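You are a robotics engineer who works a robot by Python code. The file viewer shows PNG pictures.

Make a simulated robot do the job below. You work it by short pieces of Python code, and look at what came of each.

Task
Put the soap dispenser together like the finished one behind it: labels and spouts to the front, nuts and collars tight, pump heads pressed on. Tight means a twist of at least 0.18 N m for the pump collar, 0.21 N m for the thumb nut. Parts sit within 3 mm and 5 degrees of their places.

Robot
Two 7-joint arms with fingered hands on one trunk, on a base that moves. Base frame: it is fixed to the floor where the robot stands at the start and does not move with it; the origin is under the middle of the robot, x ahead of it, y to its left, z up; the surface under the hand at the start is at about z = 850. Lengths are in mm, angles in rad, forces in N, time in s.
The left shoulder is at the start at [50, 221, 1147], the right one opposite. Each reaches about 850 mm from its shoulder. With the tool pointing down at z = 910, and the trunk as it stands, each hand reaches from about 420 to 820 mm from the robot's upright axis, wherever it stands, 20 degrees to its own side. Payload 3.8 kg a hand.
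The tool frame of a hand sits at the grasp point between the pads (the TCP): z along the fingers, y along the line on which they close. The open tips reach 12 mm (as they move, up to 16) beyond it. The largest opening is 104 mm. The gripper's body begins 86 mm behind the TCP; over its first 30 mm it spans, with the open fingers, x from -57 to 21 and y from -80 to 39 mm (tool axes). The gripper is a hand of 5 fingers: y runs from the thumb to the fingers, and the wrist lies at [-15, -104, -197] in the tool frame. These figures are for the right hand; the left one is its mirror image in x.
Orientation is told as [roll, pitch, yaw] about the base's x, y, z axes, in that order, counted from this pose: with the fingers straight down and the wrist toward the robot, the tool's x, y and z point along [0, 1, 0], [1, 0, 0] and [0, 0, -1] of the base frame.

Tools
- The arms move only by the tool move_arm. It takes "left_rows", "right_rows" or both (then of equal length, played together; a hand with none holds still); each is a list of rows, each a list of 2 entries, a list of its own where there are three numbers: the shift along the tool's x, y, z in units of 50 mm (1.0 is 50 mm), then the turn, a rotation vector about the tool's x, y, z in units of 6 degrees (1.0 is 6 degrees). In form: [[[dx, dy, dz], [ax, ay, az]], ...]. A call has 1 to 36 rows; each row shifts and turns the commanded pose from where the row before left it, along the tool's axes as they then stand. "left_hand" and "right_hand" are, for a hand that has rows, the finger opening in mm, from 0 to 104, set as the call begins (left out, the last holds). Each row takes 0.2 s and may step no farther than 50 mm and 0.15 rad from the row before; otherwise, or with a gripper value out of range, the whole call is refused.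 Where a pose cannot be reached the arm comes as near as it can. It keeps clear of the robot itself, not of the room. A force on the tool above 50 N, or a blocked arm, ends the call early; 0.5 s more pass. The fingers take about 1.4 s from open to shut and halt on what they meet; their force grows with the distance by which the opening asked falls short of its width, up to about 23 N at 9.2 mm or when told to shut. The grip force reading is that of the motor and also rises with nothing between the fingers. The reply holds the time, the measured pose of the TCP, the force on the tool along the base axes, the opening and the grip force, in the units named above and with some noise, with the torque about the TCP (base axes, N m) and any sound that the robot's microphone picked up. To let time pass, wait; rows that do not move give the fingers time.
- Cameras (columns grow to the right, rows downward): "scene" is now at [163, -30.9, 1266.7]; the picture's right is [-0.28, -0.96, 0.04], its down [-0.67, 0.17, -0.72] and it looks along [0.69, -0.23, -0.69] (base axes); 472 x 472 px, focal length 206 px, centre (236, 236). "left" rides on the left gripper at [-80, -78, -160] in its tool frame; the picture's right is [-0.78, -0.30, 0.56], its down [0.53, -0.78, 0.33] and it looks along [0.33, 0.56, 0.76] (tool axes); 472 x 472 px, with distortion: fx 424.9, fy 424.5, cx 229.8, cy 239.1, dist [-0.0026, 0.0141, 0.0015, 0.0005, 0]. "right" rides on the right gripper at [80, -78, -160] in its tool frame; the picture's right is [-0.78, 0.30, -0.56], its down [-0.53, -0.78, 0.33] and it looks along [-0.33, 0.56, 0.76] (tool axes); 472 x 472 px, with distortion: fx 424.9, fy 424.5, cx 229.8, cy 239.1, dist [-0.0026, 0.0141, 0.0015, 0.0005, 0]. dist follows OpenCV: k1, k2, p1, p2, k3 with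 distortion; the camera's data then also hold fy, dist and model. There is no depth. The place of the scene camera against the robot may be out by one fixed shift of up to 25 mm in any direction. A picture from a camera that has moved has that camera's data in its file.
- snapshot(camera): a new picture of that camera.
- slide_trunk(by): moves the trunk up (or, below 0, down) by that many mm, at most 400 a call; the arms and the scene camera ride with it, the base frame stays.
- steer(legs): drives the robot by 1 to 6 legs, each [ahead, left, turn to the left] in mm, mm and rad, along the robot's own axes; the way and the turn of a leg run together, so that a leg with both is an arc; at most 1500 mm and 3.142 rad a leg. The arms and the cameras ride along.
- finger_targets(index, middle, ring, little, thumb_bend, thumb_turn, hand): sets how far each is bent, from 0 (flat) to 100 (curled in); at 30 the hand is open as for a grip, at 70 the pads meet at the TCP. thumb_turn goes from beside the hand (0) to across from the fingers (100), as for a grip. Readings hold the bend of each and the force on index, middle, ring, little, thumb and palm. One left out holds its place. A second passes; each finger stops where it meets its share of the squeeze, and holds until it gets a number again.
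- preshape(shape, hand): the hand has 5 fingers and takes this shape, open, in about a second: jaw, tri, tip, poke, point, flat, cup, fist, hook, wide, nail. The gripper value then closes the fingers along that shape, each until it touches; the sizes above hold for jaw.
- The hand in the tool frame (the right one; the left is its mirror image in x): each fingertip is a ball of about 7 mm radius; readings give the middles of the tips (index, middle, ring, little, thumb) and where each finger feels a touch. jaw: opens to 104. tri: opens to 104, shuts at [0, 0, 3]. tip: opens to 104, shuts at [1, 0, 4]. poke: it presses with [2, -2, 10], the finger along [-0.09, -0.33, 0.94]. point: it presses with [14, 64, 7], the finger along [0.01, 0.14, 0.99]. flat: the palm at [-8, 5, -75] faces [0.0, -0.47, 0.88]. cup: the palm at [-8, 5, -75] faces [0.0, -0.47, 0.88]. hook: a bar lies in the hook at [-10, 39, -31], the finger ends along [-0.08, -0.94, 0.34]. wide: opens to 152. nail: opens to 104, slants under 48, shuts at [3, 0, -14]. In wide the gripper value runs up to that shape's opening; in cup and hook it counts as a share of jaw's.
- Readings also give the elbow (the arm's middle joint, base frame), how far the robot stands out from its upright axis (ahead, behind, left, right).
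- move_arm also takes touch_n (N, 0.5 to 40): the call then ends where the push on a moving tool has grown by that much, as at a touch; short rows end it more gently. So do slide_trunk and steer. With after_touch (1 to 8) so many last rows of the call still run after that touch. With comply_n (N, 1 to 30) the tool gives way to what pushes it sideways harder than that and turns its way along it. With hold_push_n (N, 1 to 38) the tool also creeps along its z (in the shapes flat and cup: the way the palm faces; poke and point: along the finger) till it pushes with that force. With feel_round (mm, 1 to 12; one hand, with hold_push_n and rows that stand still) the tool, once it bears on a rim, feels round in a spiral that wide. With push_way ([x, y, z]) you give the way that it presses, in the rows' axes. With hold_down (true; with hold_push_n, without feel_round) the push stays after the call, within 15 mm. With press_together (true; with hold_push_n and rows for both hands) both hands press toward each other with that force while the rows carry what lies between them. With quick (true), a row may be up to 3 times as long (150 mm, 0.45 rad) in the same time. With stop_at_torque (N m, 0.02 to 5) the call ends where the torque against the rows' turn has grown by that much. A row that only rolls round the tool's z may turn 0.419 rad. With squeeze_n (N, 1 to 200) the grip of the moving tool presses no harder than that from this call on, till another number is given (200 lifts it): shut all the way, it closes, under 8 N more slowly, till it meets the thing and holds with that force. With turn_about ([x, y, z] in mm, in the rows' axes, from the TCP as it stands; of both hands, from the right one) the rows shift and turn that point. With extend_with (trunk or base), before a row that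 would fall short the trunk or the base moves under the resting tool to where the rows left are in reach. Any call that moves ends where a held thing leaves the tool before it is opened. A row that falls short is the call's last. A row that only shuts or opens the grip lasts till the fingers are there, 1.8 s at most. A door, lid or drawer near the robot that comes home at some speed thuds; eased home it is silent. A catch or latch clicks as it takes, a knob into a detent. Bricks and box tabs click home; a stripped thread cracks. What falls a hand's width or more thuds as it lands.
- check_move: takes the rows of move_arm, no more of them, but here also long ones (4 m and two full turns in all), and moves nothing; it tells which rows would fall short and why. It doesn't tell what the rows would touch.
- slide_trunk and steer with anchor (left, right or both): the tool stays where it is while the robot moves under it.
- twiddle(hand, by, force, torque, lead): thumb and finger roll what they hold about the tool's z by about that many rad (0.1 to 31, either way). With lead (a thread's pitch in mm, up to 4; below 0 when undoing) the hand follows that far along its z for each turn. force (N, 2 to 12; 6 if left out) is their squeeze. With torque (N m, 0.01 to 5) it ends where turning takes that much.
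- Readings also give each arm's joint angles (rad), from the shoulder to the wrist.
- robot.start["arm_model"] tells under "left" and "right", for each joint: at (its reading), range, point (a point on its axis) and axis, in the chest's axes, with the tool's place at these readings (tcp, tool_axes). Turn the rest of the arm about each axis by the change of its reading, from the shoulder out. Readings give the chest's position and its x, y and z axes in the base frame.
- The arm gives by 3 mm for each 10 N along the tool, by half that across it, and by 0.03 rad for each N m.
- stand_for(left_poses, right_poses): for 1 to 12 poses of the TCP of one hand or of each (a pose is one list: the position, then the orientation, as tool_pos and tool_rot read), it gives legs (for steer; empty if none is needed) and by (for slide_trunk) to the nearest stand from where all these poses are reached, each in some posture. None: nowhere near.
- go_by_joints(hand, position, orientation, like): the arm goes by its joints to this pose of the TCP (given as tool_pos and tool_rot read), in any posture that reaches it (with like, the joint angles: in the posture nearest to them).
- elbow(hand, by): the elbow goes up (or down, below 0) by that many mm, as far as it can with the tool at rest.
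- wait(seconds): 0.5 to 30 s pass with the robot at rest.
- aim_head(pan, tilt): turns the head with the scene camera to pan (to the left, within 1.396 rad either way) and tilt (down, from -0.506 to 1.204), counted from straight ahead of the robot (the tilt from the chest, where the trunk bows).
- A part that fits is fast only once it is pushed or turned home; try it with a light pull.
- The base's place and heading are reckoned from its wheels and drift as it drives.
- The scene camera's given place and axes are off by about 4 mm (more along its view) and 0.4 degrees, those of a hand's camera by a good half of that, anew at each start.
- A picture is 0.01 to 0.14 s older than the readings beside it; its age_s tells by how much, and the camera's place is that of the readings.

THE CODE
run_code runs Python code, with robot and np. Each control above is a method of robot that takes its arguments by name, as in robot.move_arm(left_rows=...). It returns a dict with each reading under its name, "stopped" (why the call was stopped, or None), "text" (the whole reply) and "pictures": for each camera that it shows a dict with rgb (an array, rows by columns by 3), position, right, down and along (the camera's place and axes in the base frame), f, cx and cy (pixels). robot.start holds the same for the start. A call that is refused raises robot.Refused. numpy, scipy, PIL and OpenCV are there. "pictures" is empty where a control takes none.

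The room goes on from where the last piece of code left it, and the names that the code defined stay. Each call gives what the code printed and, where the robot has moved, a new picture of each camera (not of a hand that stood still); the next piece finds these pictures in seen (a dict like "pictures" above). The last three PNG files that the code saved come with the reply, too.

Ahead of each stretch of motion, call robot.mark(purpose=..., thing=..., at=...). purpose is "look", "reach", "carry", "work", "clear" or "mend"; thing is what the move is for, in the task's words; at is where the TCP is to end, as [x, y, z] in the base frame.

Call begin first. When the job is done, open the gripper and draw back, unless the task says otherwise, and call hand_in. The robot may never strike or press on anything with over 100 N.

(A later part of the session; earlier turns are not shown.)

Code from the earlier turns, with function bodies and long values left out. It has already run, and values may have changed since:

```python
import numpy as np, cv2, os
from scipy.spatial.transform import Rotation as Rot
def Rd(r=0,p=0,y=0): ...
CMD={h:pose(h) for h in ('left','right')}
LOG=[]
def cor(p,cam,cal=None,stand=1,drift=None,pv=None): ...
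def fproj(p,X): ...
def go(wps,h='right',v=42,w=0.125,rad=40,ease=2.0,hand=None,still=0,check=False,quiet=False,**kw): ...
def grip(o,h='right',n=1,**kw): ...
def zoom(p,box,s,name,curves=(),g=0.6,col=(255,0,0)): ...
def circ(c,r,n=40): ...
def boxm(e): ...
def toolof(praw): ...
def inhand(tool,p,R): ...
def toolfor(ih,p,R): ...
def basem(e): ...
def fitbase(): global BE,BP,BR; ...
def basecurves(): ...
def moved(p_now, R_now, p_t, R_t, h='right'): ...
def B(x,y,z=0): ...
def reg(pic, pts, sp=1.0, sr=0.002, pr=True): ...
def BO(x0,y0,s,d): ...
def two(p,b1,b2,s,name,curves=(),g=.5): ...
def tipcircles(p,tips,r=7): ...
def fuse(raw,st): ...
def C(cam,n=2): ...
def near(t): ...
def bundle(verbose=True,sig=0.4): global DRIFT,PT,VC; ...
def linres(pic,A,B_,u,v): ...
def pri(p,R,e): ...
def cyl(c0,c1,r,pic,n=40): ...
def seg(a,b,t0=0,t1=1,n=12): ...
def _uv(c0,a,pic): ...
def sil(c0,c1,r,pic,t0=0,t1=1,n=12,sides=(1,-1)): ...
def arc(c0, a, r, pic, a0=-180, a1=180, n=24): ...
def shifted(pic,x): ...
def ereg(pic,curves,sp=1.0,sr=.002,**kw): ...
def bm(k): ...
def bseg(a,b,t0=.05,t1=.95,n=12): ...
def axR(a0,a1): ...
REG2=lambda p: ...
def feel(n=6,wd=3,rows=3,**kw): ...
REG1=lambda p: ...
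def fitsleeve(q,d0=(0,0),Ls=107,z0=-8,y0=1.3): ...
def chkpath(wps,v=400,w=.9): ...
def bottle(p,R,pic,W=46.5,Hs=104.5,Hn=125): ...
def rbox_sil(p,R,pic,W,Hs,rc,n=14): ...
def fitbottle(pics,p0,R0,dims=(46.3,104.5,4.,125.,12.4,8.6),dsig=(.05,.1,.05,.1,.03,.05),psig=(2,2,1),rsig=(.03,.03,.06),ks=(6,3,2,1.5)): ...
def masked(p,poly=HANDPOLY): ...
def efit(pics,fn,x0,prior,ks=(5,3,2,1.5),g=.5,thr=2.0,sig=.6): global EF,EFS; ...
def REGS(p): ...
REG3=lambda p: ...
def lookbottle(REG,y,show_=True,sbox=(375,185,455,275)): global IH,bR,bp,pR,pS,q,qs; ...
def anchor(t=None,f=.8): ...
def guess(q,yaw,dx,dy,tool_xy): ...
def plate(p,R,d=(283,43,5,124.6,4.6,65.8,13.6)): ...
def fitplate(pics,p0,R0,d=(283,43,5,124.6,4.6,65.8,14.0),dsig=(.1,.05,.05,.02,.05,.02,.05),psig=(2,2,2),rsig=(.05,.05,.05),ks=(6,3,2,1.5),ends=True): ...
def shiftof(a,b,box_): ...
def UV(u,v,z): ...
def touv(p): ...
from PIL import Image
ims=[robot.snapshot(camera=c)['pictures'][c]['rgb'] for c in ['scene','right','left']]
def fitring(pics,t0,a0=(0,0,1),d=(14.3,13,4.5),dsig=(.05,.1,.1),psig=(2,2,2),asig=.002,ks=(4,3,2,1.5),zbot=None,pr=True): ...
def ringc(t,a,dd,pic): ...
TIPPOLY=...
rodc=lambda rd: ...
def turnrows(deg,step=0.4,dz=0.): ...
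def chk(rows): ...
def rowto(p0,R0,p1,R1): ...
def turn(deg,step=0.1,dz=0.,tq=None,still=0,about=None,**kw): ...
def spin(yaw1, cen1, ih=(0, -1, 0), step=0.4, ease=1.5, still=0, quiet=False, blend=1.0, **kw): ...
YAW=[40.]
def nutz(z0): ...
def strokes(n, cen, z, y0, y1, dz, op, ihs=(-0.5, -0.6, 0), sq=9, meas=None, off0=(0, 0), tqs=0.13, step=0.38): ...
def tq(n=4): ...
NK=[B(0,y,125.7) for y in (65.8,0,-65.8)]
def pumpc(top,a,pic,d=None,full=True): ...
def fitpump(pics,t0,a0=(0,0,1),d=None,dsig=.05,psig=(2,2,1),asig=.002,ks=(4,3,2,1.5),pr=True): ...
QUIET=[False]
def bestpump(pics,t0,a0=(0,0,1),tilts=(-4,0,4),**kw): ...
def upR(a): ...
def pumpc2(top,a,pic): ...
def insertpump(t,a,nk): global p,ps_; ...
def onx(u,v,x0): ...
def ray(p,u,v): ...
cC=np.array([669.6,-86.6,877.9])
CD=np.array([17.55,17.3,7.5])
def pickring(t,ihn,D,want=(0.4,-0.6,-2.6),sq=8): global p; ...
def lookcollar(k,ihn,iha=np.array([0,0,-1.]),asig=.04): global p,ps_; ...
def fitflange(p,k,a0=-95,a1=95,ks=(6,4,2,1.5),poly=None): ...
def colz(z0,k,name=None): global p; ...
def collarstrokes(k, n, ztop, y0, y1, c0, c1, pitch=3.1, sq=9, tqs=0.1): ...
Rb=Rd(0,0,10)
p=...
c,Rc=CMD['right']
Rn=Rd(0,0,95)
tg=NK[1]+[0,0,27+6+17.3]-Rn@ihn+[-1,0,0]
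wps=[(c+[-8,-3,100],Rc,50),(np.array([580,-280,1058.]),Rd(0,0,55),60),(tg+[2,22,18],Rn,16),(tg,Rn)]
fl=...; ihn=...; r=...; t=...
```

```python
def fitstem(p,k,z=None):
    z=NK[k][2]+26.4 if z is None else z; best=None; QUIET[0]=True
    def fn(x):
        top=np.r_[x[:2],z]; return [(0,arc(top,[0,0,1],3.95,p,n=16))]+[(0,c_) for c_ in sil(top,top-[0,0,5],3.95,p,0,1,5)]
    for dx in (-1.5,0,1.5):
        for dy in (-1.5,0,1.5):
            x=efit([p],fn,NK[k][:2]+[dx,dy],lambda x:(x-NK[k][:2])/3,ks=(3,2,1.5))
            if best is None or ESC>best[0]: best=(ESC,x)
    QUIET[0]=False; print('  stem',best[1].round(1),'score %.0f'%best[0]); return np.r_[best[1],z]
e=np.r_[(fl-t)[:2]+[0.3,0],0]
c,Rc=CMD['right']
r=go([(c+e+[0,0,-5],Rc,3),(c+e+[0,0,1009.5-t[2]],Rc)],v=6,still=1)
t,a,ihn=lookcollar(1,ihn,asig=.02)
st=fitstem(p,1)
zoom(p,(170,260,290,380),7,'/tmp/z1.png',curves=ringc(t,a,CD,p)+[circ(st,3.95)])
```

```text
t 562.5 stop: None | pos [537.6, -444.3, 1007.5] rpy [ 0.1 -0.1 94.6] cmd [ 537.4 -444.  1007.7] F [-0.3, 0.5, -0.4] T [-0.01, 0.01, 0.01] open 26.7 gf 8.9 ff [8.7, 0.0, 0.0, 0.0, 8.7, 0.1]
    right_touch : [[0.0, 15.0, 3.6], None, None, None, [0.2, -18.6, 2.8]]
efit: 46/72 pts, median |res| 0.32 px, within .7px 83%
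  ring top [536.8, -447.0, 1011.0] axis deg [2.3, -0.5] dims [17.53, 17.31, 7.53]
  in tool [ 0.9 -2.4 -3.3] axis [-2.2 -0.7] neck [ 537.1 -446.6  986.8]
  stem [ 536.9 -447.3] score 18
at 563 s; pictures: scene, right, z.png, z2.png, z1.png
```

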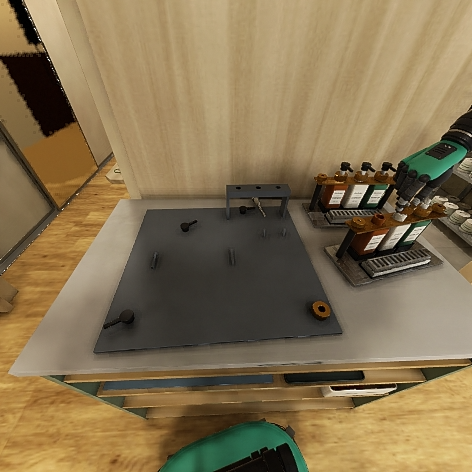

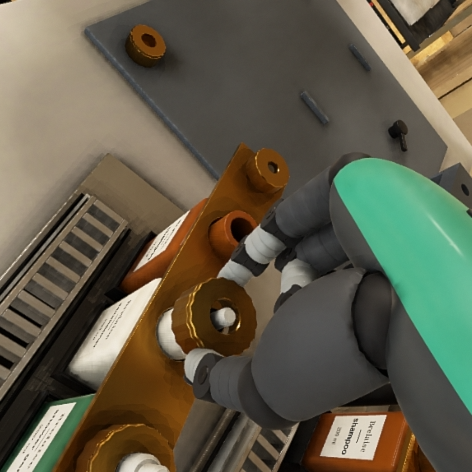

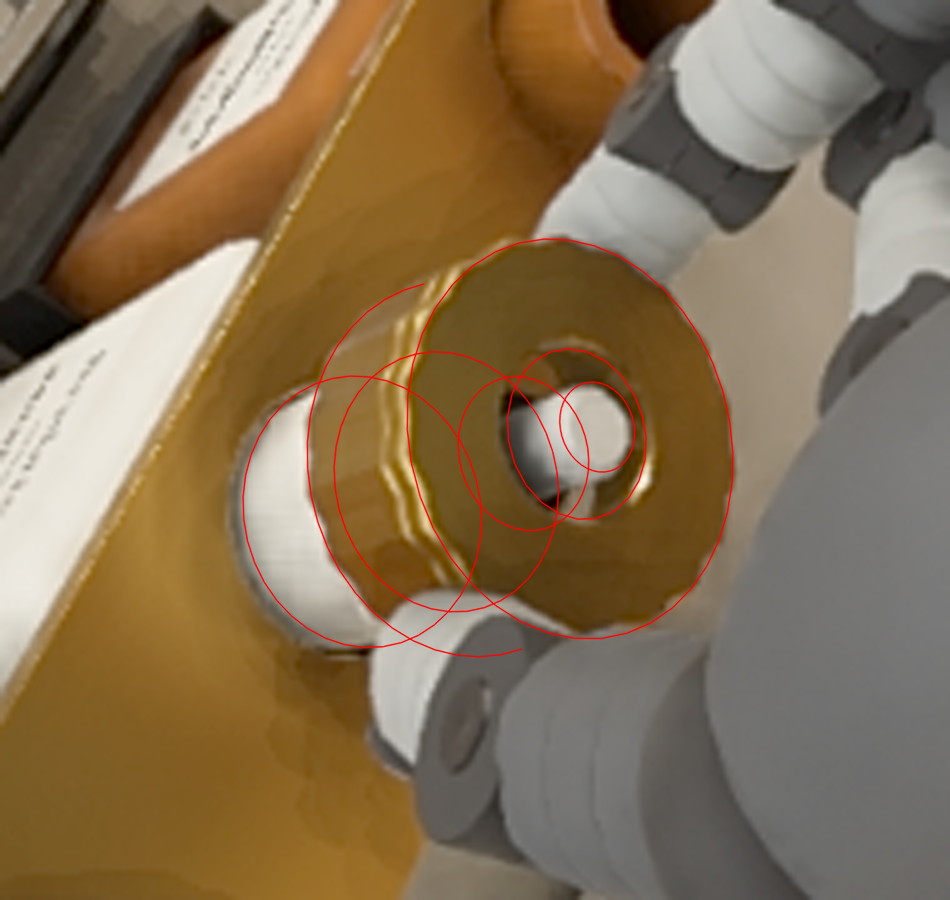

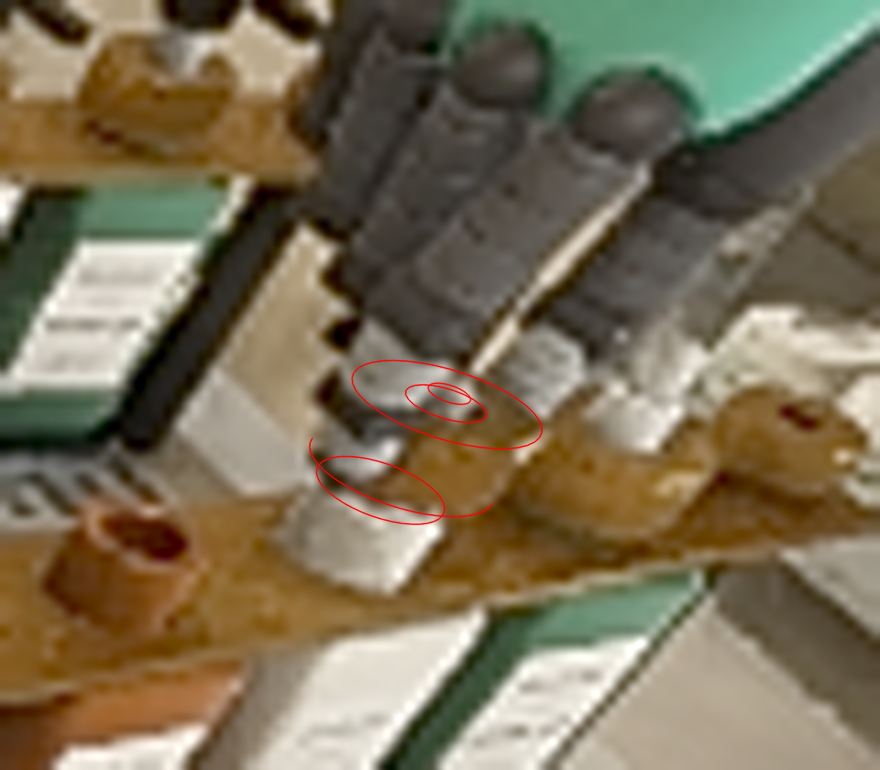

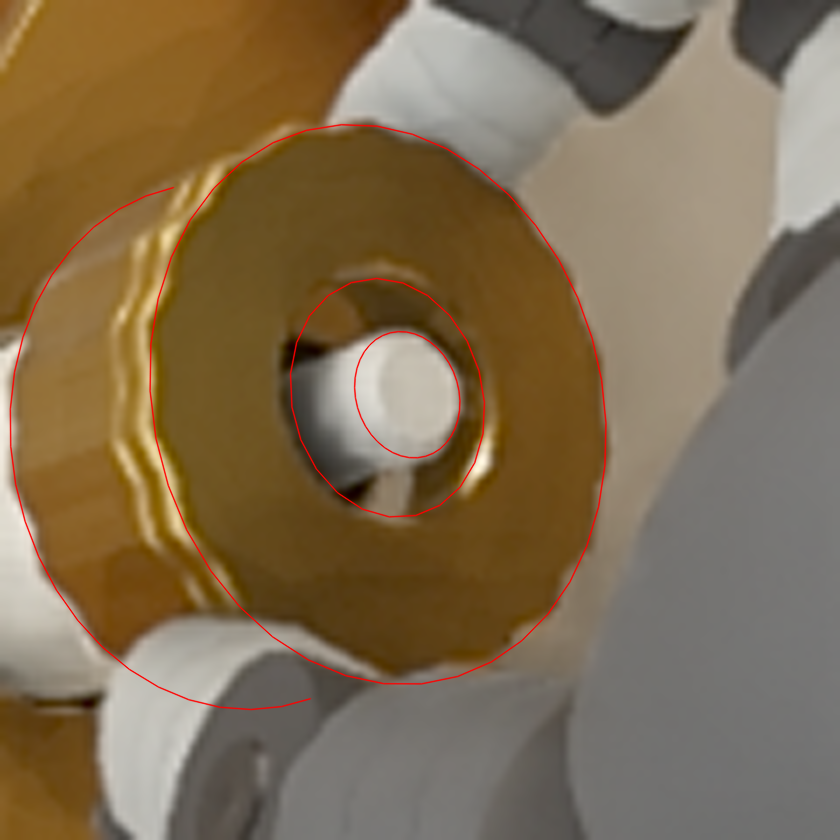

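```python
c,Rc=CMD['right']
r=go([(c+[0.2,-0.2,-14],Rc)],v=2.5,ease=1,touch_n=2.5)
t,a,ihn=lookcollar(1,ihn,asig=.02)
```

```text
t 564.2 stop: stopped in row 6 (right hand): the force on the tool changed by as much as was asked; the commanded pose now lies on the row's line, as far along as the tool got | pos [537.7, -443.5, 1001.2] rpy [ 0.1  0.1 94.6] cmd [ 537.5 -444.1 1001.2] F [0.2, 0.0, 0.5] T [-0.04, 0.02, 0.02] open 25.8 gf 9.8 ff [8.5, 0.1, 0.0, 0.0, 8.8, 0.1]
    right_touch : [[-0.1, 16.0, 4.0], None, None, None, [0.1, -19.5, 2.5]]
efit: 44/72 pts, median |res| 0.38 px, within .7px 77%
  ring top [538.2, -445.7, 1004.4] axis deg [2.5, -0.1] dims [17.54, 17.31, 7.49]
  in tool [ 0.3 -2.  -3.2] axis [-2.5 -0.3] neck [ 537.1 -446.6  986.8]
at 564 s; pictures: scene, right, z.png, z2.png
```

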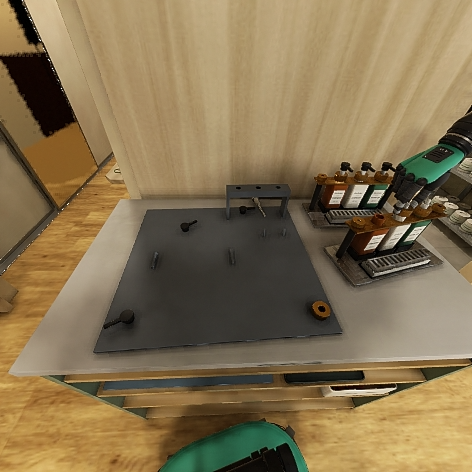

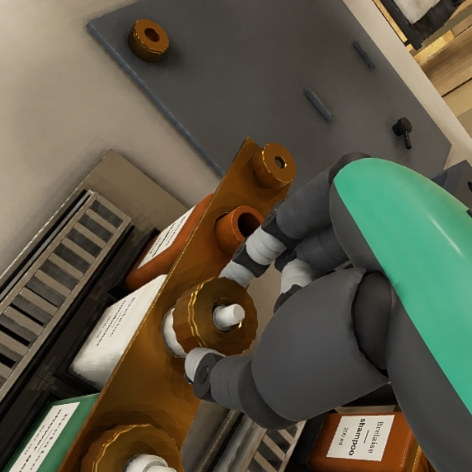

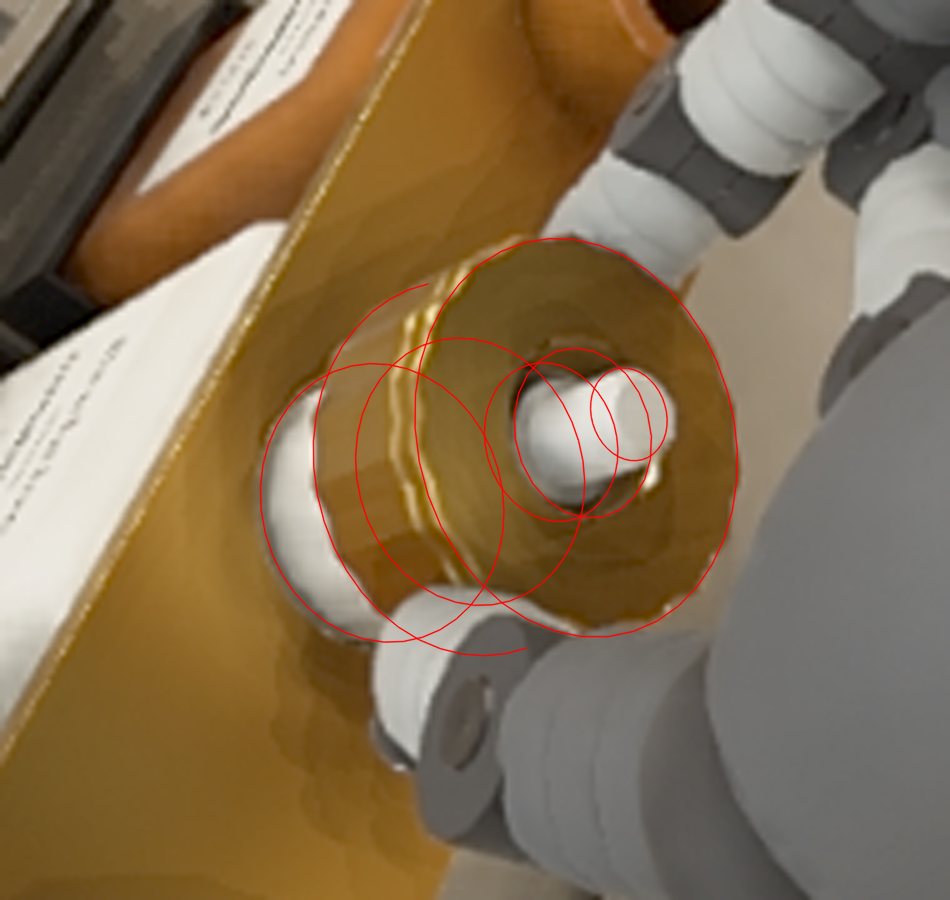

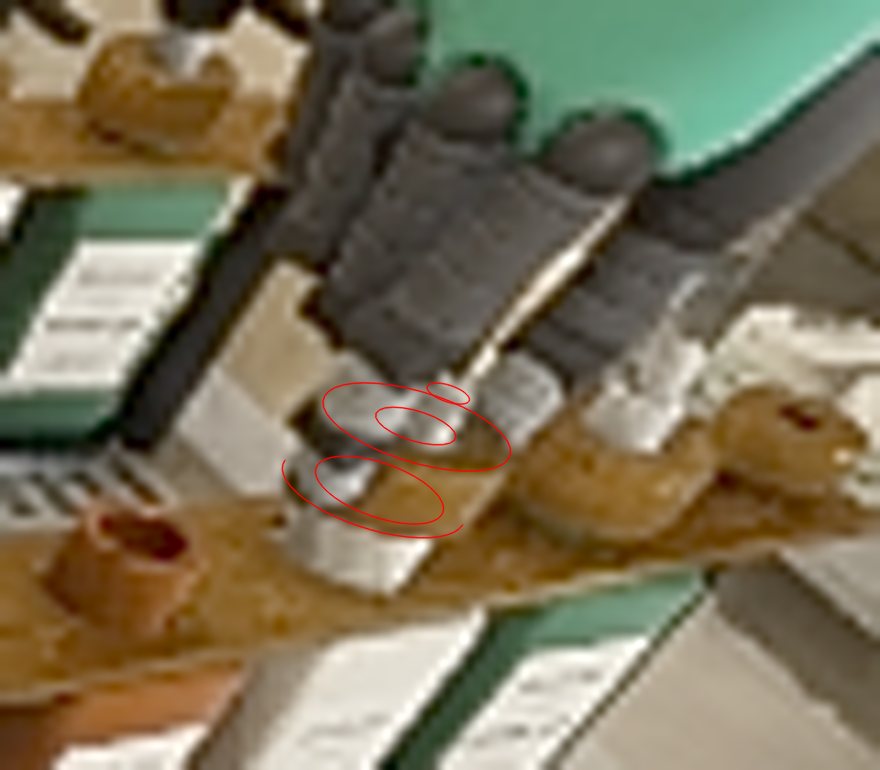

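```python
c,Rc=CMD['right']
r=go([(c+[-0.6,-1.1,-0.3],Rc,0.3),(c+[-0.6,-1.1,-8],Rc)],v=1.5,ease=1,touch_n=3)
t,a,ihn=lookcollar(1,ihn,asig=.02)
```

```text
t 565.5 stop: stopped in row 4 (right hand): the force on the tool changed by as much as was asked; the commanded pose now lies on the row's line, as far along as the tool got | pos [535.9, -446.0, 998.5] rpy [ 0.1 -0.1 94.6] cmd [ 536.9 -445.2  998.5] F [-0.7, 0.1, -1.2] T [0.02, 0.02, -0.01] open 25.7 gf 8.9 ff [8.7, 0.0, 0.0, 0.0, 8.5, 0.0]
    right_touch : [[-0.3, 16.2, 3.2], None, None, None, [-0.8, -19.1, 2.9]]
efit: 44/72 pts, median |res| 0.33 px, within .7px 82%
  ring top [535.8, -448.0, 1001.7] axis deg [1.7, -0.9] dims [17.54, 17.29, 7.49]
  in tool [ 0.4 -1.9 -3.1] axis [-1.5 -1.1] neck [ 537.1 -446.6  986.8]
at 566 s; pictures: scene, z.png, z2.png
```

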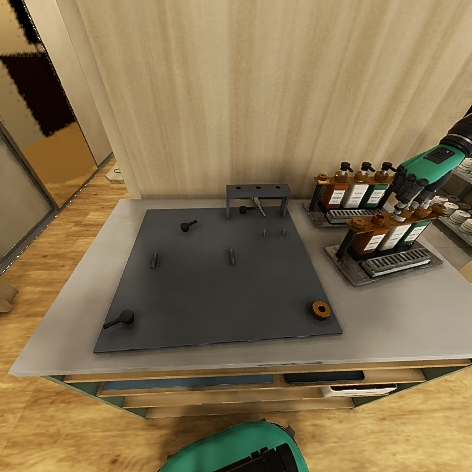

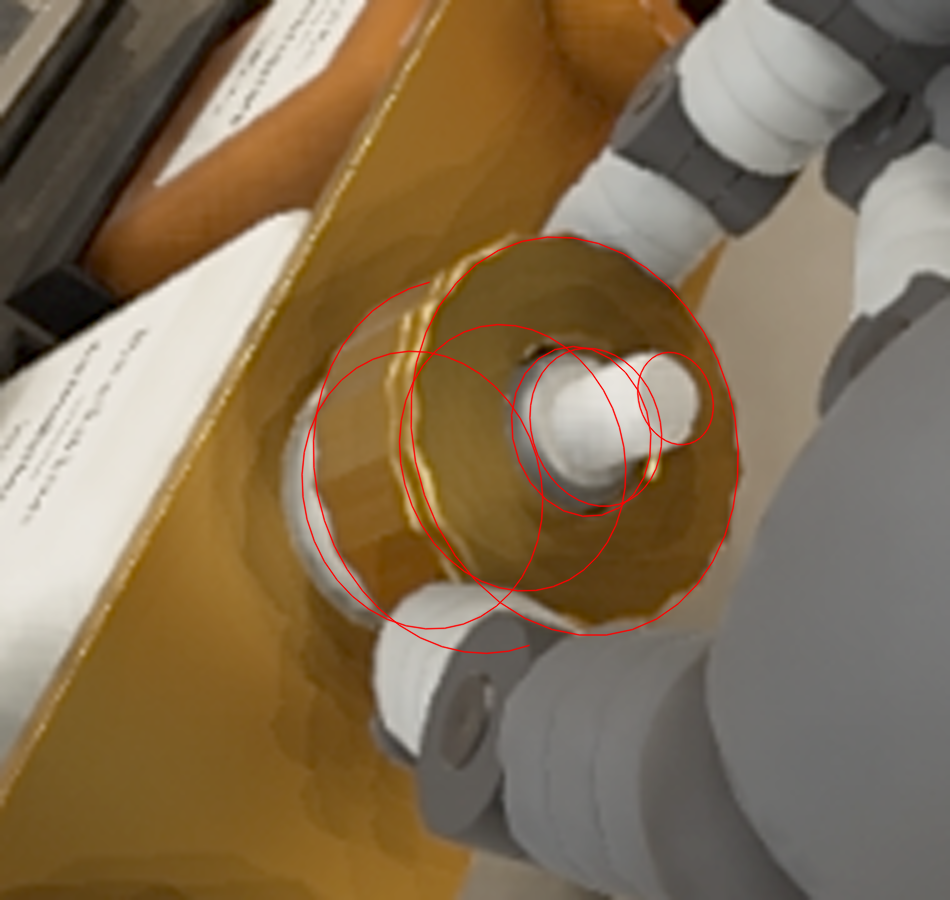

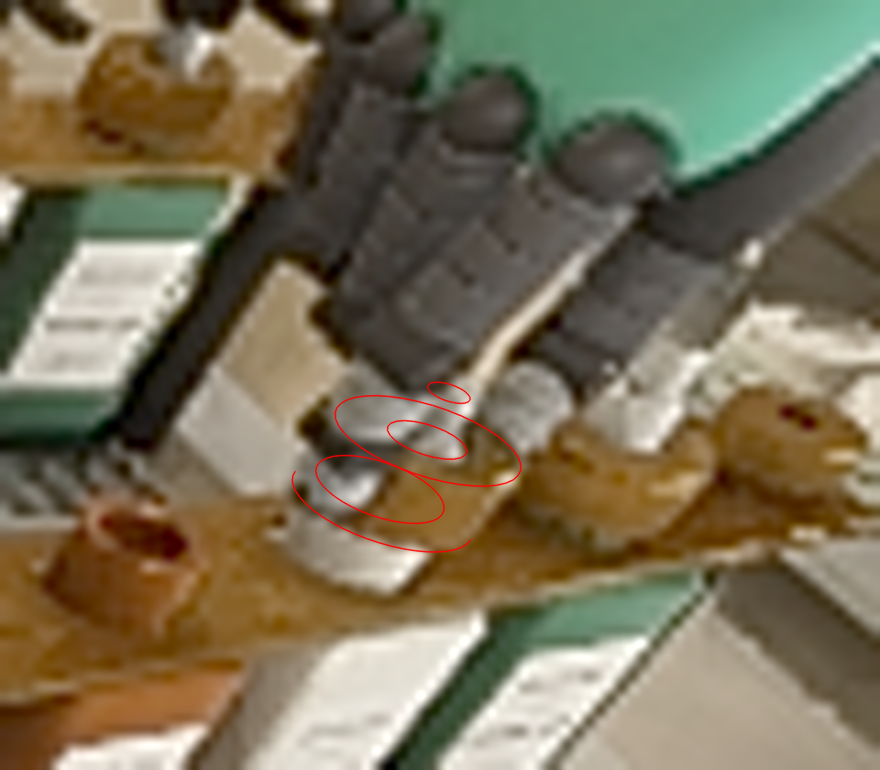

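```python
robot.mark(purpose='work',thing='pump collar',at=[537,-447,988])
YAW[0]=95.
r=spin(-140,np.r_[NK[1][:2]+[-0.2,0.4],994.3],ih=(0.4,-1.6,0),step=0.27,blend=1,stop_at_torque=0.11)
t=colz(998.5,1,'/tmp/z1.png')
if not r['stopped']:
    r=grip(46,n=1)
    r=spin(100,np.r_[NK[1][:2]+[0,-0.3],994.3],ih=(0.3,-0.3,0),step=0.41,ease=1)
    t=colz(998,1,'/tmp/z.png')
```

```text
t 569.9 stop: None | pos [535.8, -447.3, 996.1] rpy [   0.2    0.1 -140.4] cmd [ 535.5 -447.   994.3] F [1.1, -1.9, 1.8] T [-0.01, -0.01, 0.02] open 25.9 gf 9.0 ff [9.6, 0.0, 0.1, 0.0, 9.6, 0.0]
    right_touch : [[0.2, 16.2, 4.1], None, None, None, [-0.1, -19.4, 3.0]]
    centre seen by arm [ 537.3 -446.6  996.1] yaw -140.4
   collar top [ 537.  -447.1  997.8] in tool [ 0.2 -0.8 -1.4] score 17
t 571.3 stop: None | pos [535.3, -446.9, 995.8] rpy [  -0.1    0.1 -140.2] cmd [ 535.5 -447.   994.3] F [0.7, -0.6, -0.2] T [-0.03, 0.03, -0.01] open 47.1 gf 0.1 ff [0.0, 0.0, 0.0, 0.1, 0.0, 0.0]
    left_mean force : [0.25, -0.04, -0.11]
    right_mean force : [0.61, -0.42, 0.48]
    tips [[-0.1, 30.0, 4.5], [-7.5, -4.3, -47.9], [-25.7, -6.0, -57.1], [-35.9, -8.0, -63.0], [0.3, -30.9, 3.1]]
t 574.2 stop: None | pos [537.2, -444.1, 995.1] rpy [-0.5 -0.1 99.8] cmd [ 537.4 -446.6  994.3] F [0.1, 0.0, 0.0] T [0.02, -0.02, 0.0] open 47.1 gf 0.0 ff [0.0, 0.0, 0.0, 0.0, 0.1, 0.0]
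    centre seen by arm [ 537.  -444.4  995.1] yaw 99.8
   collar top [ 537.2 -447.   999.2] in tool [ 0.2 -2.1 -4.3] score 20
at 574 s; pictures: scene, right, z1.png, z.png
```

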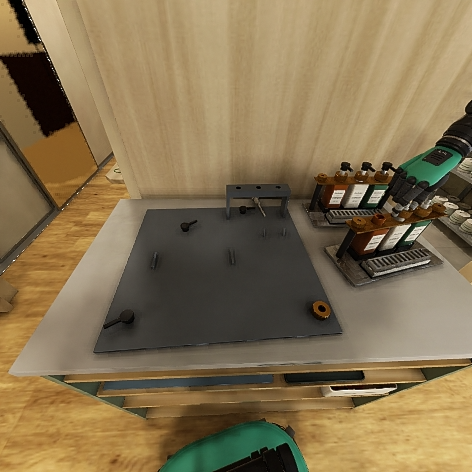

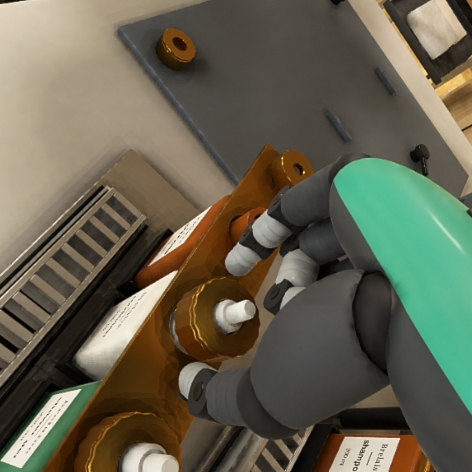

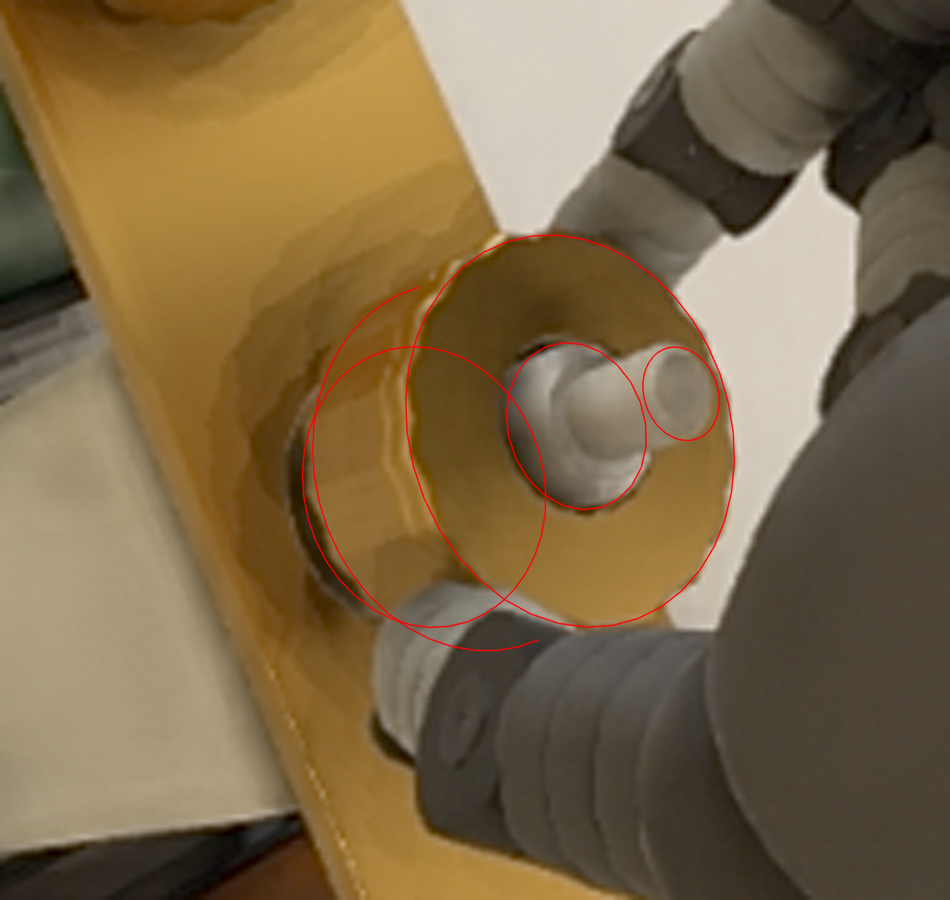

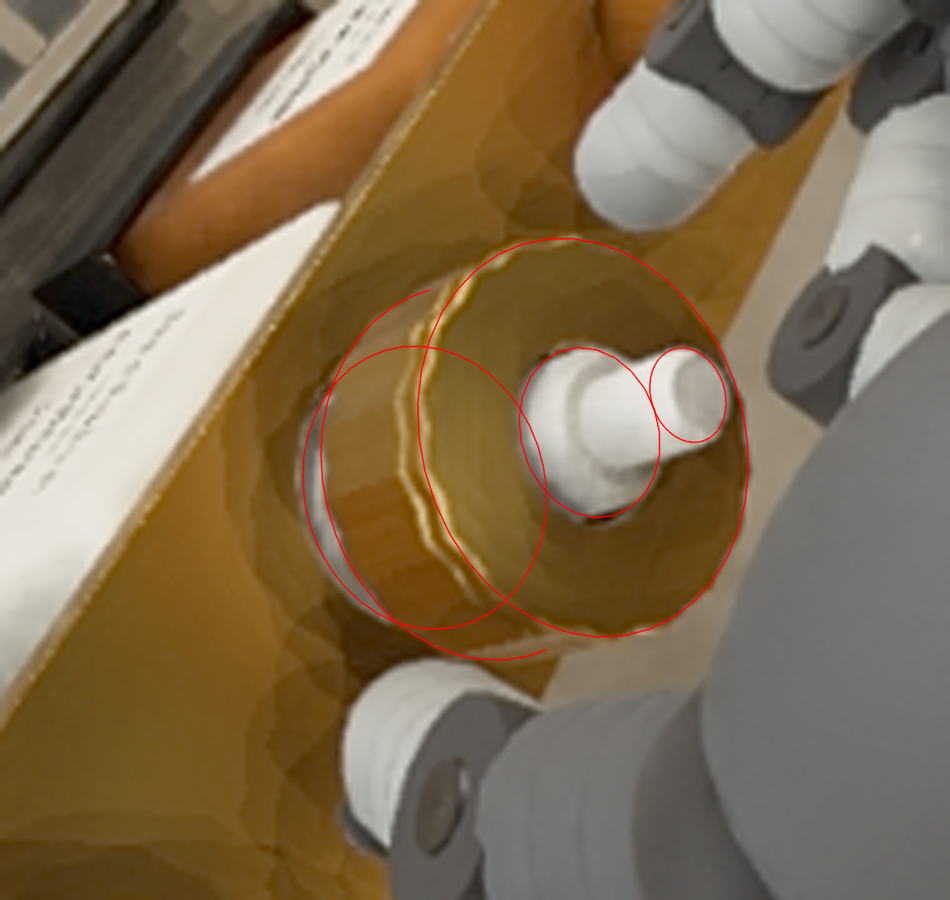

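```python
r,zt=collarstrokes(1,3,998.4,100,-140,NK[1][:2]+[0,-1.5],NK[1][:2]+[0.1,0.1]); print(zt)
t=colz(zt,1,'/tmp/z.png')
```

```text
t 575.5 stop: None | pos [537.4, -445.7, 996.0] rpy [-0.3 -0.1 99.6] cmd [ 537.4 -446.6  994.3] F [0.5, -0.9, -1.1] T [-0.03, -0.01, 0.01] open 31.6 gf 9.2 ff [6.5, 0.0, 0.0, 0.1, 7.4, 0.0]
    left_mean force : [-0.38, 0.03, 0.07]
    right_mean force : [0.08, -0.43, 0.14]
    right_touch : [[0.4, 16.8, 3.5], None, None, None, [0.9, -17.7, 2.6]]
    tips [[0.5, 21.3, 4.4], [-8.9, -2.8, -49.9], [-25.0, -7.0, -58.0], [-36.4, -7.8, -64.1], [0.0, -24.1, 2.3]]
t 578.9 stop: None | pos [537.1, -446.8, 994.0] rpy [   0.1    0.2 -140. ] cmd [ 536.8 -446.5  992.2] F [2.4, -0.9, 2.1] T [-0.01, 0.0, 0.01] open 31.7 gf 9.1 ff [8.5, 0.0, 0.1, 0.1, 8.7, 0.0]
    right_touch : [[-1.1, 16.7, 3.7], None, None, None, [1.3, -18.2, 2.7]]
    centre seen by arm [ 537.5 -446.8  994. ] yaw -140.0
t 580.4 stop: None | pos [536.8, -446.5, 993.6] rpy [   0.     0.1 -140.1] cmd [ 536.8 -446.5  992.2] F [0.9, 0.1, 0.0] T [0.01, -0.03, 0.01] open 44.9 gf 0.1 ff [0.1, 0.0, 0.0, 0.0, 0.1, 0.1]
    left_mean force : [0.0, 0.01, 0.16]
    right_mean force : [0.52, -0.54, 0.64]
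    tips [[-0.8, 28.4, 4.1], [-8.1, -4.0, -48.0], [-24.6, -7.3, -56.0], [-36.4, -7.6, -63.7], [-0.8, -30.2, 2.4]]
   collar top [ 537.9 -447.4  997.5] in tool [-1.   0.4 -4.3] score 16
t 584.6 stop: None | pos [537.2, -446.8, 992.7] rpy [ 0.   0.  99.9] cmd [ 537.4 -447.8  992.7] F [-0.4, 0.4, -0.8] T [0.0, 0.0, -0.03] open 31.7 gf 7.6 ff [7.0, 0.0, 0.0, 0.1, 6.0, 0.0]
    left_mean force : [-0.28, 0.25, 0.15]
    right_mean force : [0.18, 0.14, 0.02]
    right_touch : [[-0.9, 17.4, 3.8], None, None, None, [-0.4, -18.0, 2.6]]
    tips [[-0.3, 22.1, 3.8], [-8.0, -4.2, -50.0], [-25.1, -7.4, -58.2], [-36.0, -7.7, -64.2], [0.3, -23.7, 2.4]]
t 587.9 stop: None | pos [536.7, -447.3, 989.6] rpy [   0.3    0.1 -140.5] cmd [ 536.8 -446.5  990.7] F [0.6, 0.8, 1.0] T [0.01, 0.0, 0.02] open 30.7 gf 9.0 ff [8.3, 0.0, 0.1, 0.0, 8.6, 0.0]
    right_touch : [[1.1, 16.9, 4.0], None, None, None, [-0.5, -17.7, 3.1]]
    centre seen by arm [ 537.1 -447.3  989.6] yaw -140.5
t 589.4 stop: None | pos [536.8, -447.1, 989.6] rpy [   0.3    0.1 -140.3] cmd [ 536.8 -446.5  990.7] F [0.2, -0.6, -0.2] T [0.02, 0.01, -0.01] open 46.0 gf 0.1 ff [0.1, 0.0, 0.0, 0.0, 0.1, 0.0]
    left_mean force : [-0.05, -0.25, -0.02]
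    right_mean force : [0.16, -0.04, -0.05]
    tips [[0.1, 30.2, 4.5], [-8.9, -4.0, -47.9], [-24.7, -7.7, -57.3], [-36.4, -9.5, -64.4], [0.6, -30.7, 3.4]]
   collar top [ 538.4 -447.4  994.3] in tool [ 0.1 -0.5 -3.4] score 16
t 593.9 stop: None | pos [537.5, -445.7, 991.5] rpy [-0.3 -0.2 99.8] cmd [ 537.4 -447.8  991.2] F [0.0, 0.2, -0.5] T [-0.04, 0.0, 0.01] open 31.2 gf 8.4 ff [7.3, 0.0, 0.1, 0.0, 7.3, 0.0]
    left_mean force : [-0.04, -0.04, -0.07]
    right_mean force : [-0.17, 0.15, -0.01]
    right_touch : [[0.4, 16.4, 4.3], None, None, None, [1.3, -18.6, 3.9]]
    tips [[0.3, 21.0, 3.7], [-9.4, -4.4, -52.2], [-25.2, -6.9, -60.2], [-35.9, -7.1, -65.9], [-0.3, -22.8, 2.9]]
t 597.2 stop: None | pos [536.1, -445.8, 988.4] rpy [   0.2   -0.2 -140.4] cmd [ 536.8 -446.5  989.2] F [1.7, -0.7, 0.9] T [0.0, -0.03, 0.03] open 29.8 gf 9.1 ff [8.0, 0.0, 0.0, 0.0, 8.6, 0.0]
    right_touch : [[-0.8, 16.9, 3.5], None, None, None, [0.6, -16.8, 2.5]]
    centre seen by arm [ 536.5 -445.8  988.4] yaw -140.4
t 598.7 stop: None | pos [537.4, -447.7, 989.6] rpy [   0.2   -0.1 -140.3] cmd [ 536.8 -446.5  989.2] F [-0.4, 0.6, -0.5] T [0.01, 0.0, 0.03] open 46.0 gf 0.0 ff [0.1, 0.0, 0.0, 0.0, 0.0, 0.1]
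    left_mean force : [0.08, 0.04, 0.08]
    right_mean force : [0.29, -0.33, 0.34]
    tips [[0.2, 30.4, 3.6], [-9.4, -3.7, -48.4], [-24.8, -7.2, -56.2], [-35.8, -8.0, -62.6], [0.6, -31.1, 3.7]]
   collar top [ 537.5 -448.4  993.2] in tool [-0.1 -0.6 -3.5] score 17
992.8631304181717
   collar top [ 537.5 -448.4  993.3] in tool [-0.  -0.6 -3.6] score 17
at 602 s; pictures: scene, right, z.png
```

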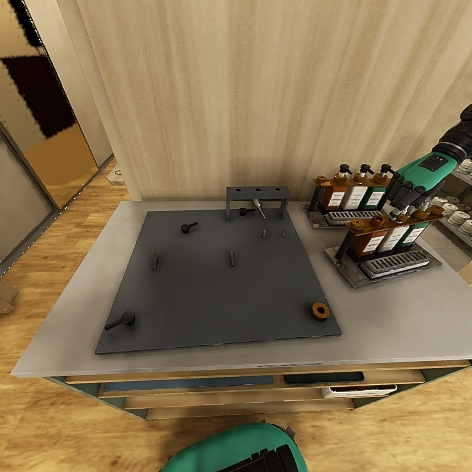

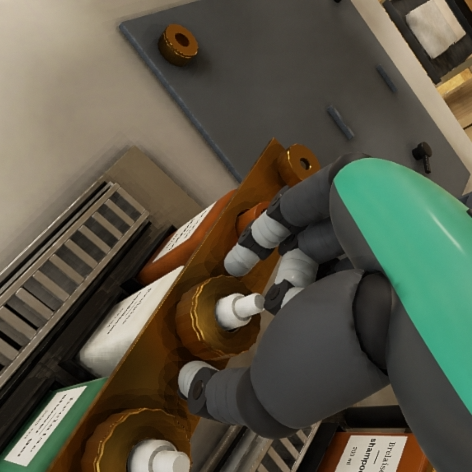

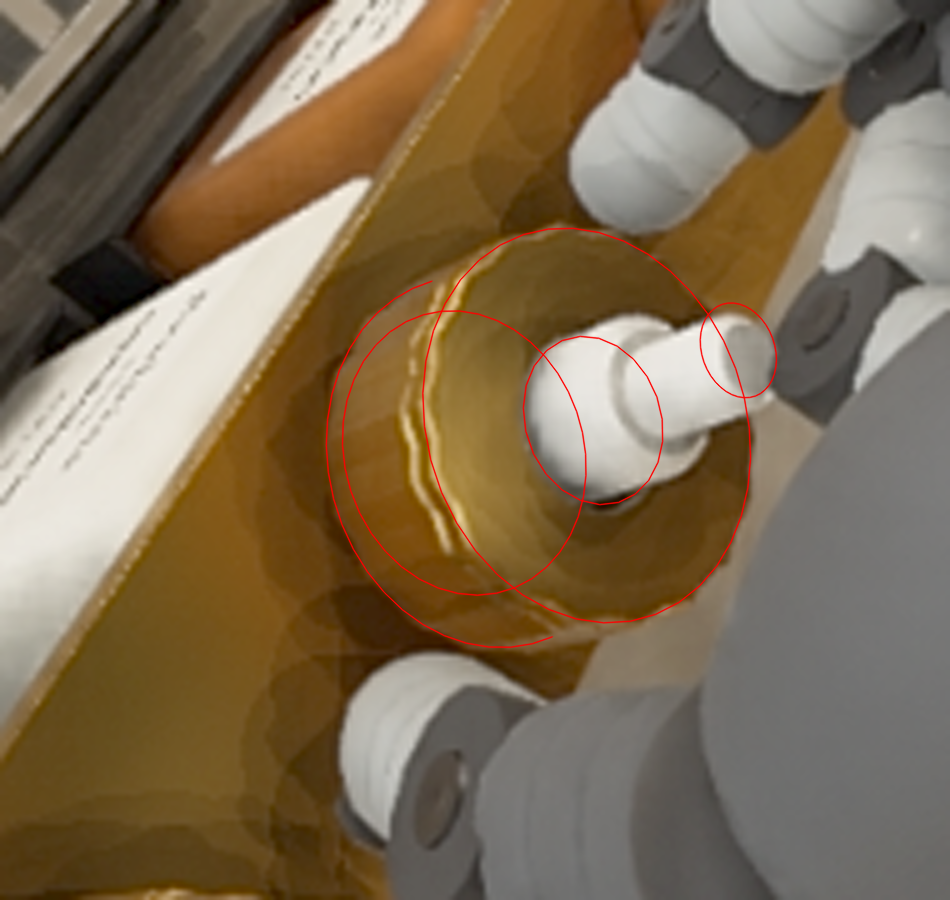

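```python
r=grip(0,n=2,squeeze_n=16)
r=spin(-145,np.r_[NK[1][:2]+[0.1,0.1],CMD['right'][0][2]-1.7],ih=(0.3,-0.3,0),step=0.18,blend=1,stop_at_torque=0.21)
if r['stopped']: m=tq(3)
t=colz(991,1,'/tmp/z.png')
```

```text
t 603.3 stop: None | pos [536.9, -447.9, 988.8] rpy [-0.2 -0.3 99.6] cmd [ 537.4 -447.8  988.9] F [0.3, -1.4, -0.2] T [0.0, -0.02, 0.02] open 30.3 gf 13.7 ff [10.5, 0.1, 0.1, 0.0, 11.8, 0.1]
    left_mean force : [-0.15, 0.0, 0.1]
    right_mean force : [0.26, -0.48, -0.02]
    right_touch : [[-0.8, 18.1, 4.0], None, None, None, [0.0, -17.6, 2.8]]
    tips [[1.1, 23.0, 4.1], [-9.0, -3.4, -53.9], [-24.1, -6.8, -62.1], [-35.7, -8.9, -69.0], [0.6, -22.5, 3.4]]
t 608.0 stop: stopped in row 20 (right hand): the torque grew by the amount asked; the commanded pose is now the measured one | pos [536.4, -447.7, 987.3] rpy [  0.2   0.2 -84.1] cmd [ 536.4 -447.7  987.3] F [0.2, -0.4, -0.7] T [0.02, -0.03, 0.29] open 29.9 gf 16.3 ff [15.7, 0.0, 0.1, 0.0, 14.9, 0.0]
    right_touch : [[0.8, 17.5, 2.2], None, None, None, [-1.4, -17.4, 3.5]]
    centre seen by arm [ 536.7 -447.4  987.3] yaw -84.1
   Tz [0.29, 0.29, 0.24, 0.28] mean 0.275
   collar top [ 537.5 -447.7  991. ] in tool [ 0.2  0.2 -3.7] score 15
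at 610 s; pictures: scene, right, z.png
```

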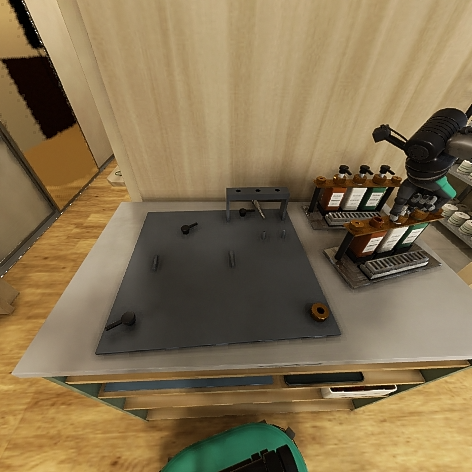

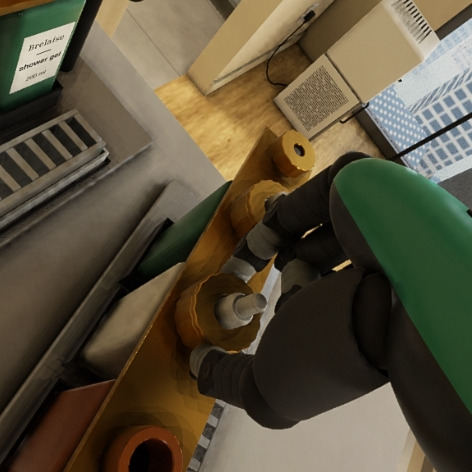

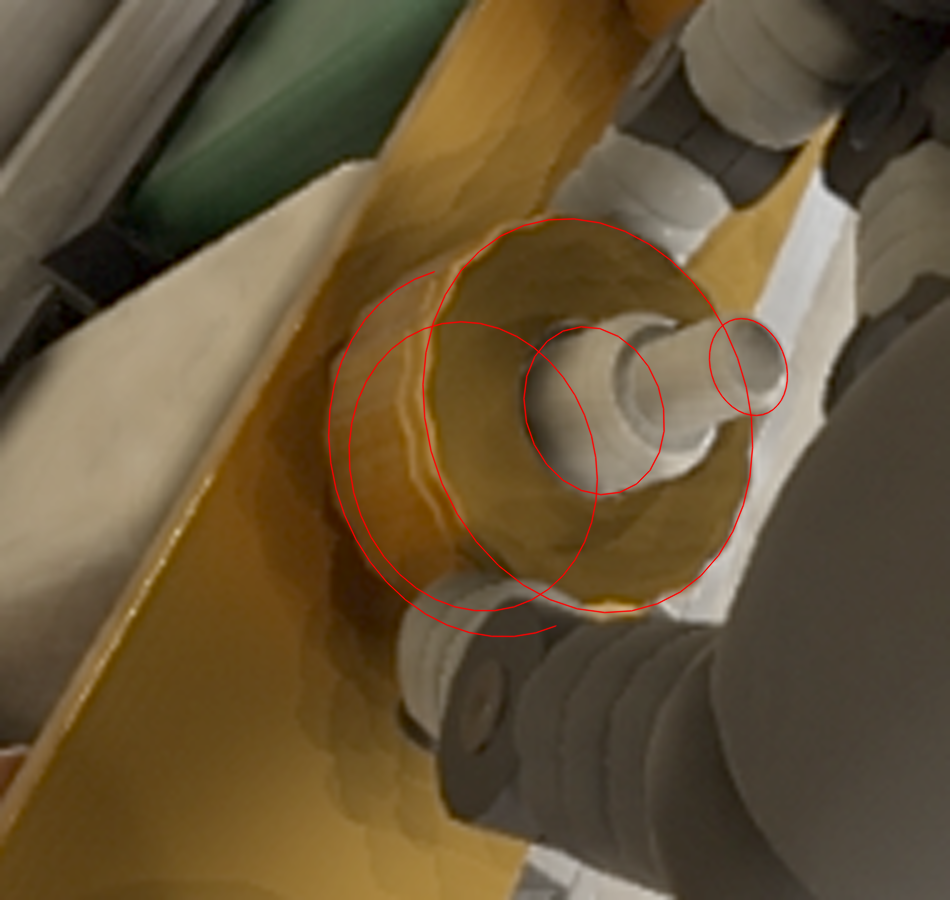

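```python
def Rl(yaw,lean): return Rd(0,0,yaw)@Rot.from_euler('y',lean,degrees=True).as_matrix()
print(Rl(-90,42).round(2))
c,Rc=CMD['right']
import re
def brief(s):
    if 'every row' in s: return 'ok'
    m=re.search(r'row ([\d, ]+) \(row \d+: (.*?);.*?short by ([\d.]+) mm and ([\d.]+)',s); return (m.group(1),m.group(2)[:22],m.group(3),m.group(4)) if m else s[:150]
for yaw in (-90,-100):
  for lean in (35,42,48):
    print(yaw,lean,brief(chkpath([(c+[0,0,55],Rc),(np.array([600,-220,1050.]),Rl(yaw,15)),(np.array([660,-180,900.]),Rl(yaw,lean)),(np.array([757,-190,866.]),Rl(yaw,lean)),(np.array([700,-185,868.]),Rl(yaw,lean+4)),(np.array([640,-180,868.]),Rl(yaw,lean+4)),(np.array([590,-170,868.]),Rl(yaw,lean+4))])))
```

```text
[[ 0.7  0.   0.7]
 [ 0.  -1.   0. ]
 [ 0.7  0.  -0.7]]
-90 35 ok
-90 42 ok
-90 48 ok
-100 35 ok
-100 42 ('7', 'joint 6, 7 at its end ', '8.0', '0.0')
-100 48 ok
at 610 s; pictures: scene
```

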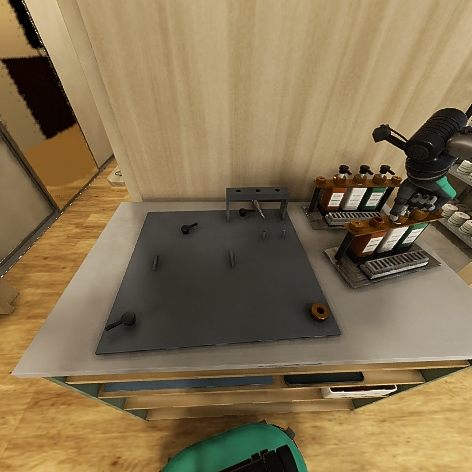

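```python
pre=[(c+[0,0,55],Rc),(np.array([600,-220,1050.]),Rl(-90,15)),(np.array([660,-180,900.]),Rl(-90,42)),(np.array([757,-190,866.]),Rl(-90,42)),(np.array([680,-180,875.]),Rl(-90,44))]
def seq(yrel,Q,yg,phi,yins):
    h=np.radians(yrel+90); G=np.r_[np.array(Q)+104*np.array([np.cos(h),np.sin(h)]),874]
    lin=(90+phi-5.7) if phi<0 else (phi+5.7-90)
    w=pre+[(np.r_[Q,866.],Rl(yrel,42)),(np.r_[(np.array(Q)+G[:2])/2,950],Rl((yrel+yg)/2,(42+phi)/2)),(G,Rl(yg,phi)),(G+[0,0,140],Rl(yg,(phi+lin)/2)),(NK[0]+[0,40,135],Rl((yins+yg)/2,lin)),(NK[0]+[0,0,125],Rl(yins,lin)),(NK[0]+[0,0,10],Rl(yins,lin))]
    try: return brief(chkpath(w))
    except robot.Refused as e: return 'refused '+str(e)[:60]
print('option 1')
for yrel,Q in ((-30,(600,-130)),(0,(620,-130)),(-60,(560,-120))):
    for phi in (-35,):
        for yins in (0,-45,-70,-90,-110,-135):
            print(yrel,phi,yins,seq(yrel,Q,yrel,phi,yins))
print('option 2')
for yrel,Q in ((-130,(600,-60)),(-150,(620,-20)),(-110,(560,-60))):
    for phi in (35,):
        for yins in (0,20,40):
            print(yrel,phi,yins,seq(yrel,Q,yrel+180,phi,yins))
```

```text
option 1
-30 -35 0 ok
-30 -35 -45 ok
-30 -35 -70 ok
-30 -35 -90 ok
-30 -35 -110 ok
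-30 -35 -135 ('11, 12', 'joint 6, 7 at its end ', '11.0', '0.279')
0 -35 0 ok
0 -35 -45 ok
0 -35 -70 ok
0 -35 -90 ok
0 -35 -110 ok
0 -35 -135 ('11, 12', 'joint 6, 7 at its end ', '7.0', '0.244')
-60 -35 0 ok
-60 -35 -45 ok
-60 -35 -70 ok
-60 -35 -90 ok
-60 -35 -110 ok
-60 -35 -135 ('11, 12', 'joint 6, 7 at its end ', '15.0', '0.262')
option 2
-130 35 0 ('6, 7', 'joint 6, 7 at its end ', '94.0', '0.454')
-130 35 20 ('6, 7', 'joint 6, 7 at its end ', '94.0', '0.454')
-130 35 40 ('6, 7', 'joint 6, 7 at its end ', '94.0', '0.454')
-150 35 0 ('6, 7', 'joint 6, 7 at its end ', '126.0', '0.768')
-150 35 20 ('6, 7', 'joint 6, 7 at its end ', '126.0', '0.768')
-150 35 40 ('6, 7', 'joint 6, 7 at its end ', '126.0', '0.768')
-110 35 0 ('6, 7', 'joint 6, 7 at its end ', '96.0', '0.192')
-110 35 20 ('6, 7', 'joint 6, 7 at its end ', '96.0', '0.192')
-110 35 40 ('6, 7', 'joint 6, 7 at its end ', '96.0', '0.192')
at 610 s; pictures: scene
```

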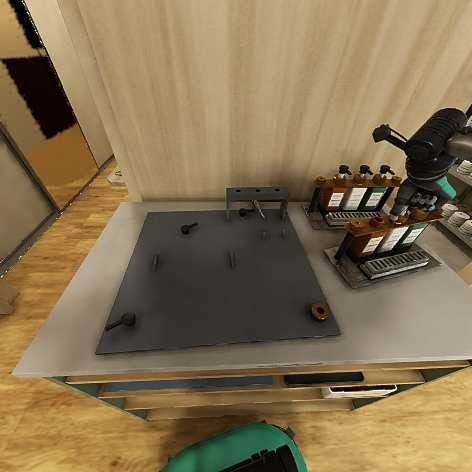

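```python
def old(tt):
    r=min((x for x in LOG if x.get('pictures') and 'right' in x['pictures']),key=lambda x:abs(x['t']-tt))
    raw=fuse(r['pictures']['right'],r); q=cor(raw,'right'); q['tool']=toolof(raw); q['t']=r['t']; return q
V=[old(tt) for tt in (240.6,243.8,484.5,485.9,248.1,251.1)]
print([q['t'] for q in V])
P3tip=np.array([750.7,-190.1,862.])
ims=[]
for q in V:
    uv=fproj(q,(P3tip+[55,0,3])[None])[0].astype(int); x0=int(np.clip(uv[0]-55,0,362)); y0=int(np.clip(uv[1]-55,0,362)); print(x0,y0)
    ims.append(zoom(q,(x0,y0,x0+110,y0+110),4,None,curves=[P3tip[None]],g=0.7))
Image.fromarray(np.vstack([np.hstack(ims[:3]),np.hstack(ims[3:])])).save('/tmp/z.png')
```

```text
Traceback (most recent call last):
  File "code183", line 4, in <module>
    V=[old(tt) for tt in (240.6,243.8,484.5,485.9,248.1,251.1)]
       ~~~^^^^
  File "code183", line 2, in old
    r=min((x for x in LOG if x.get('pictures') and 'right' in x['pictures']),key=lambda x:abs(x['t']-tt))
ValueError: min() iterable argument is empty
at 610 s; pictures: none, as the robot has not moved
```

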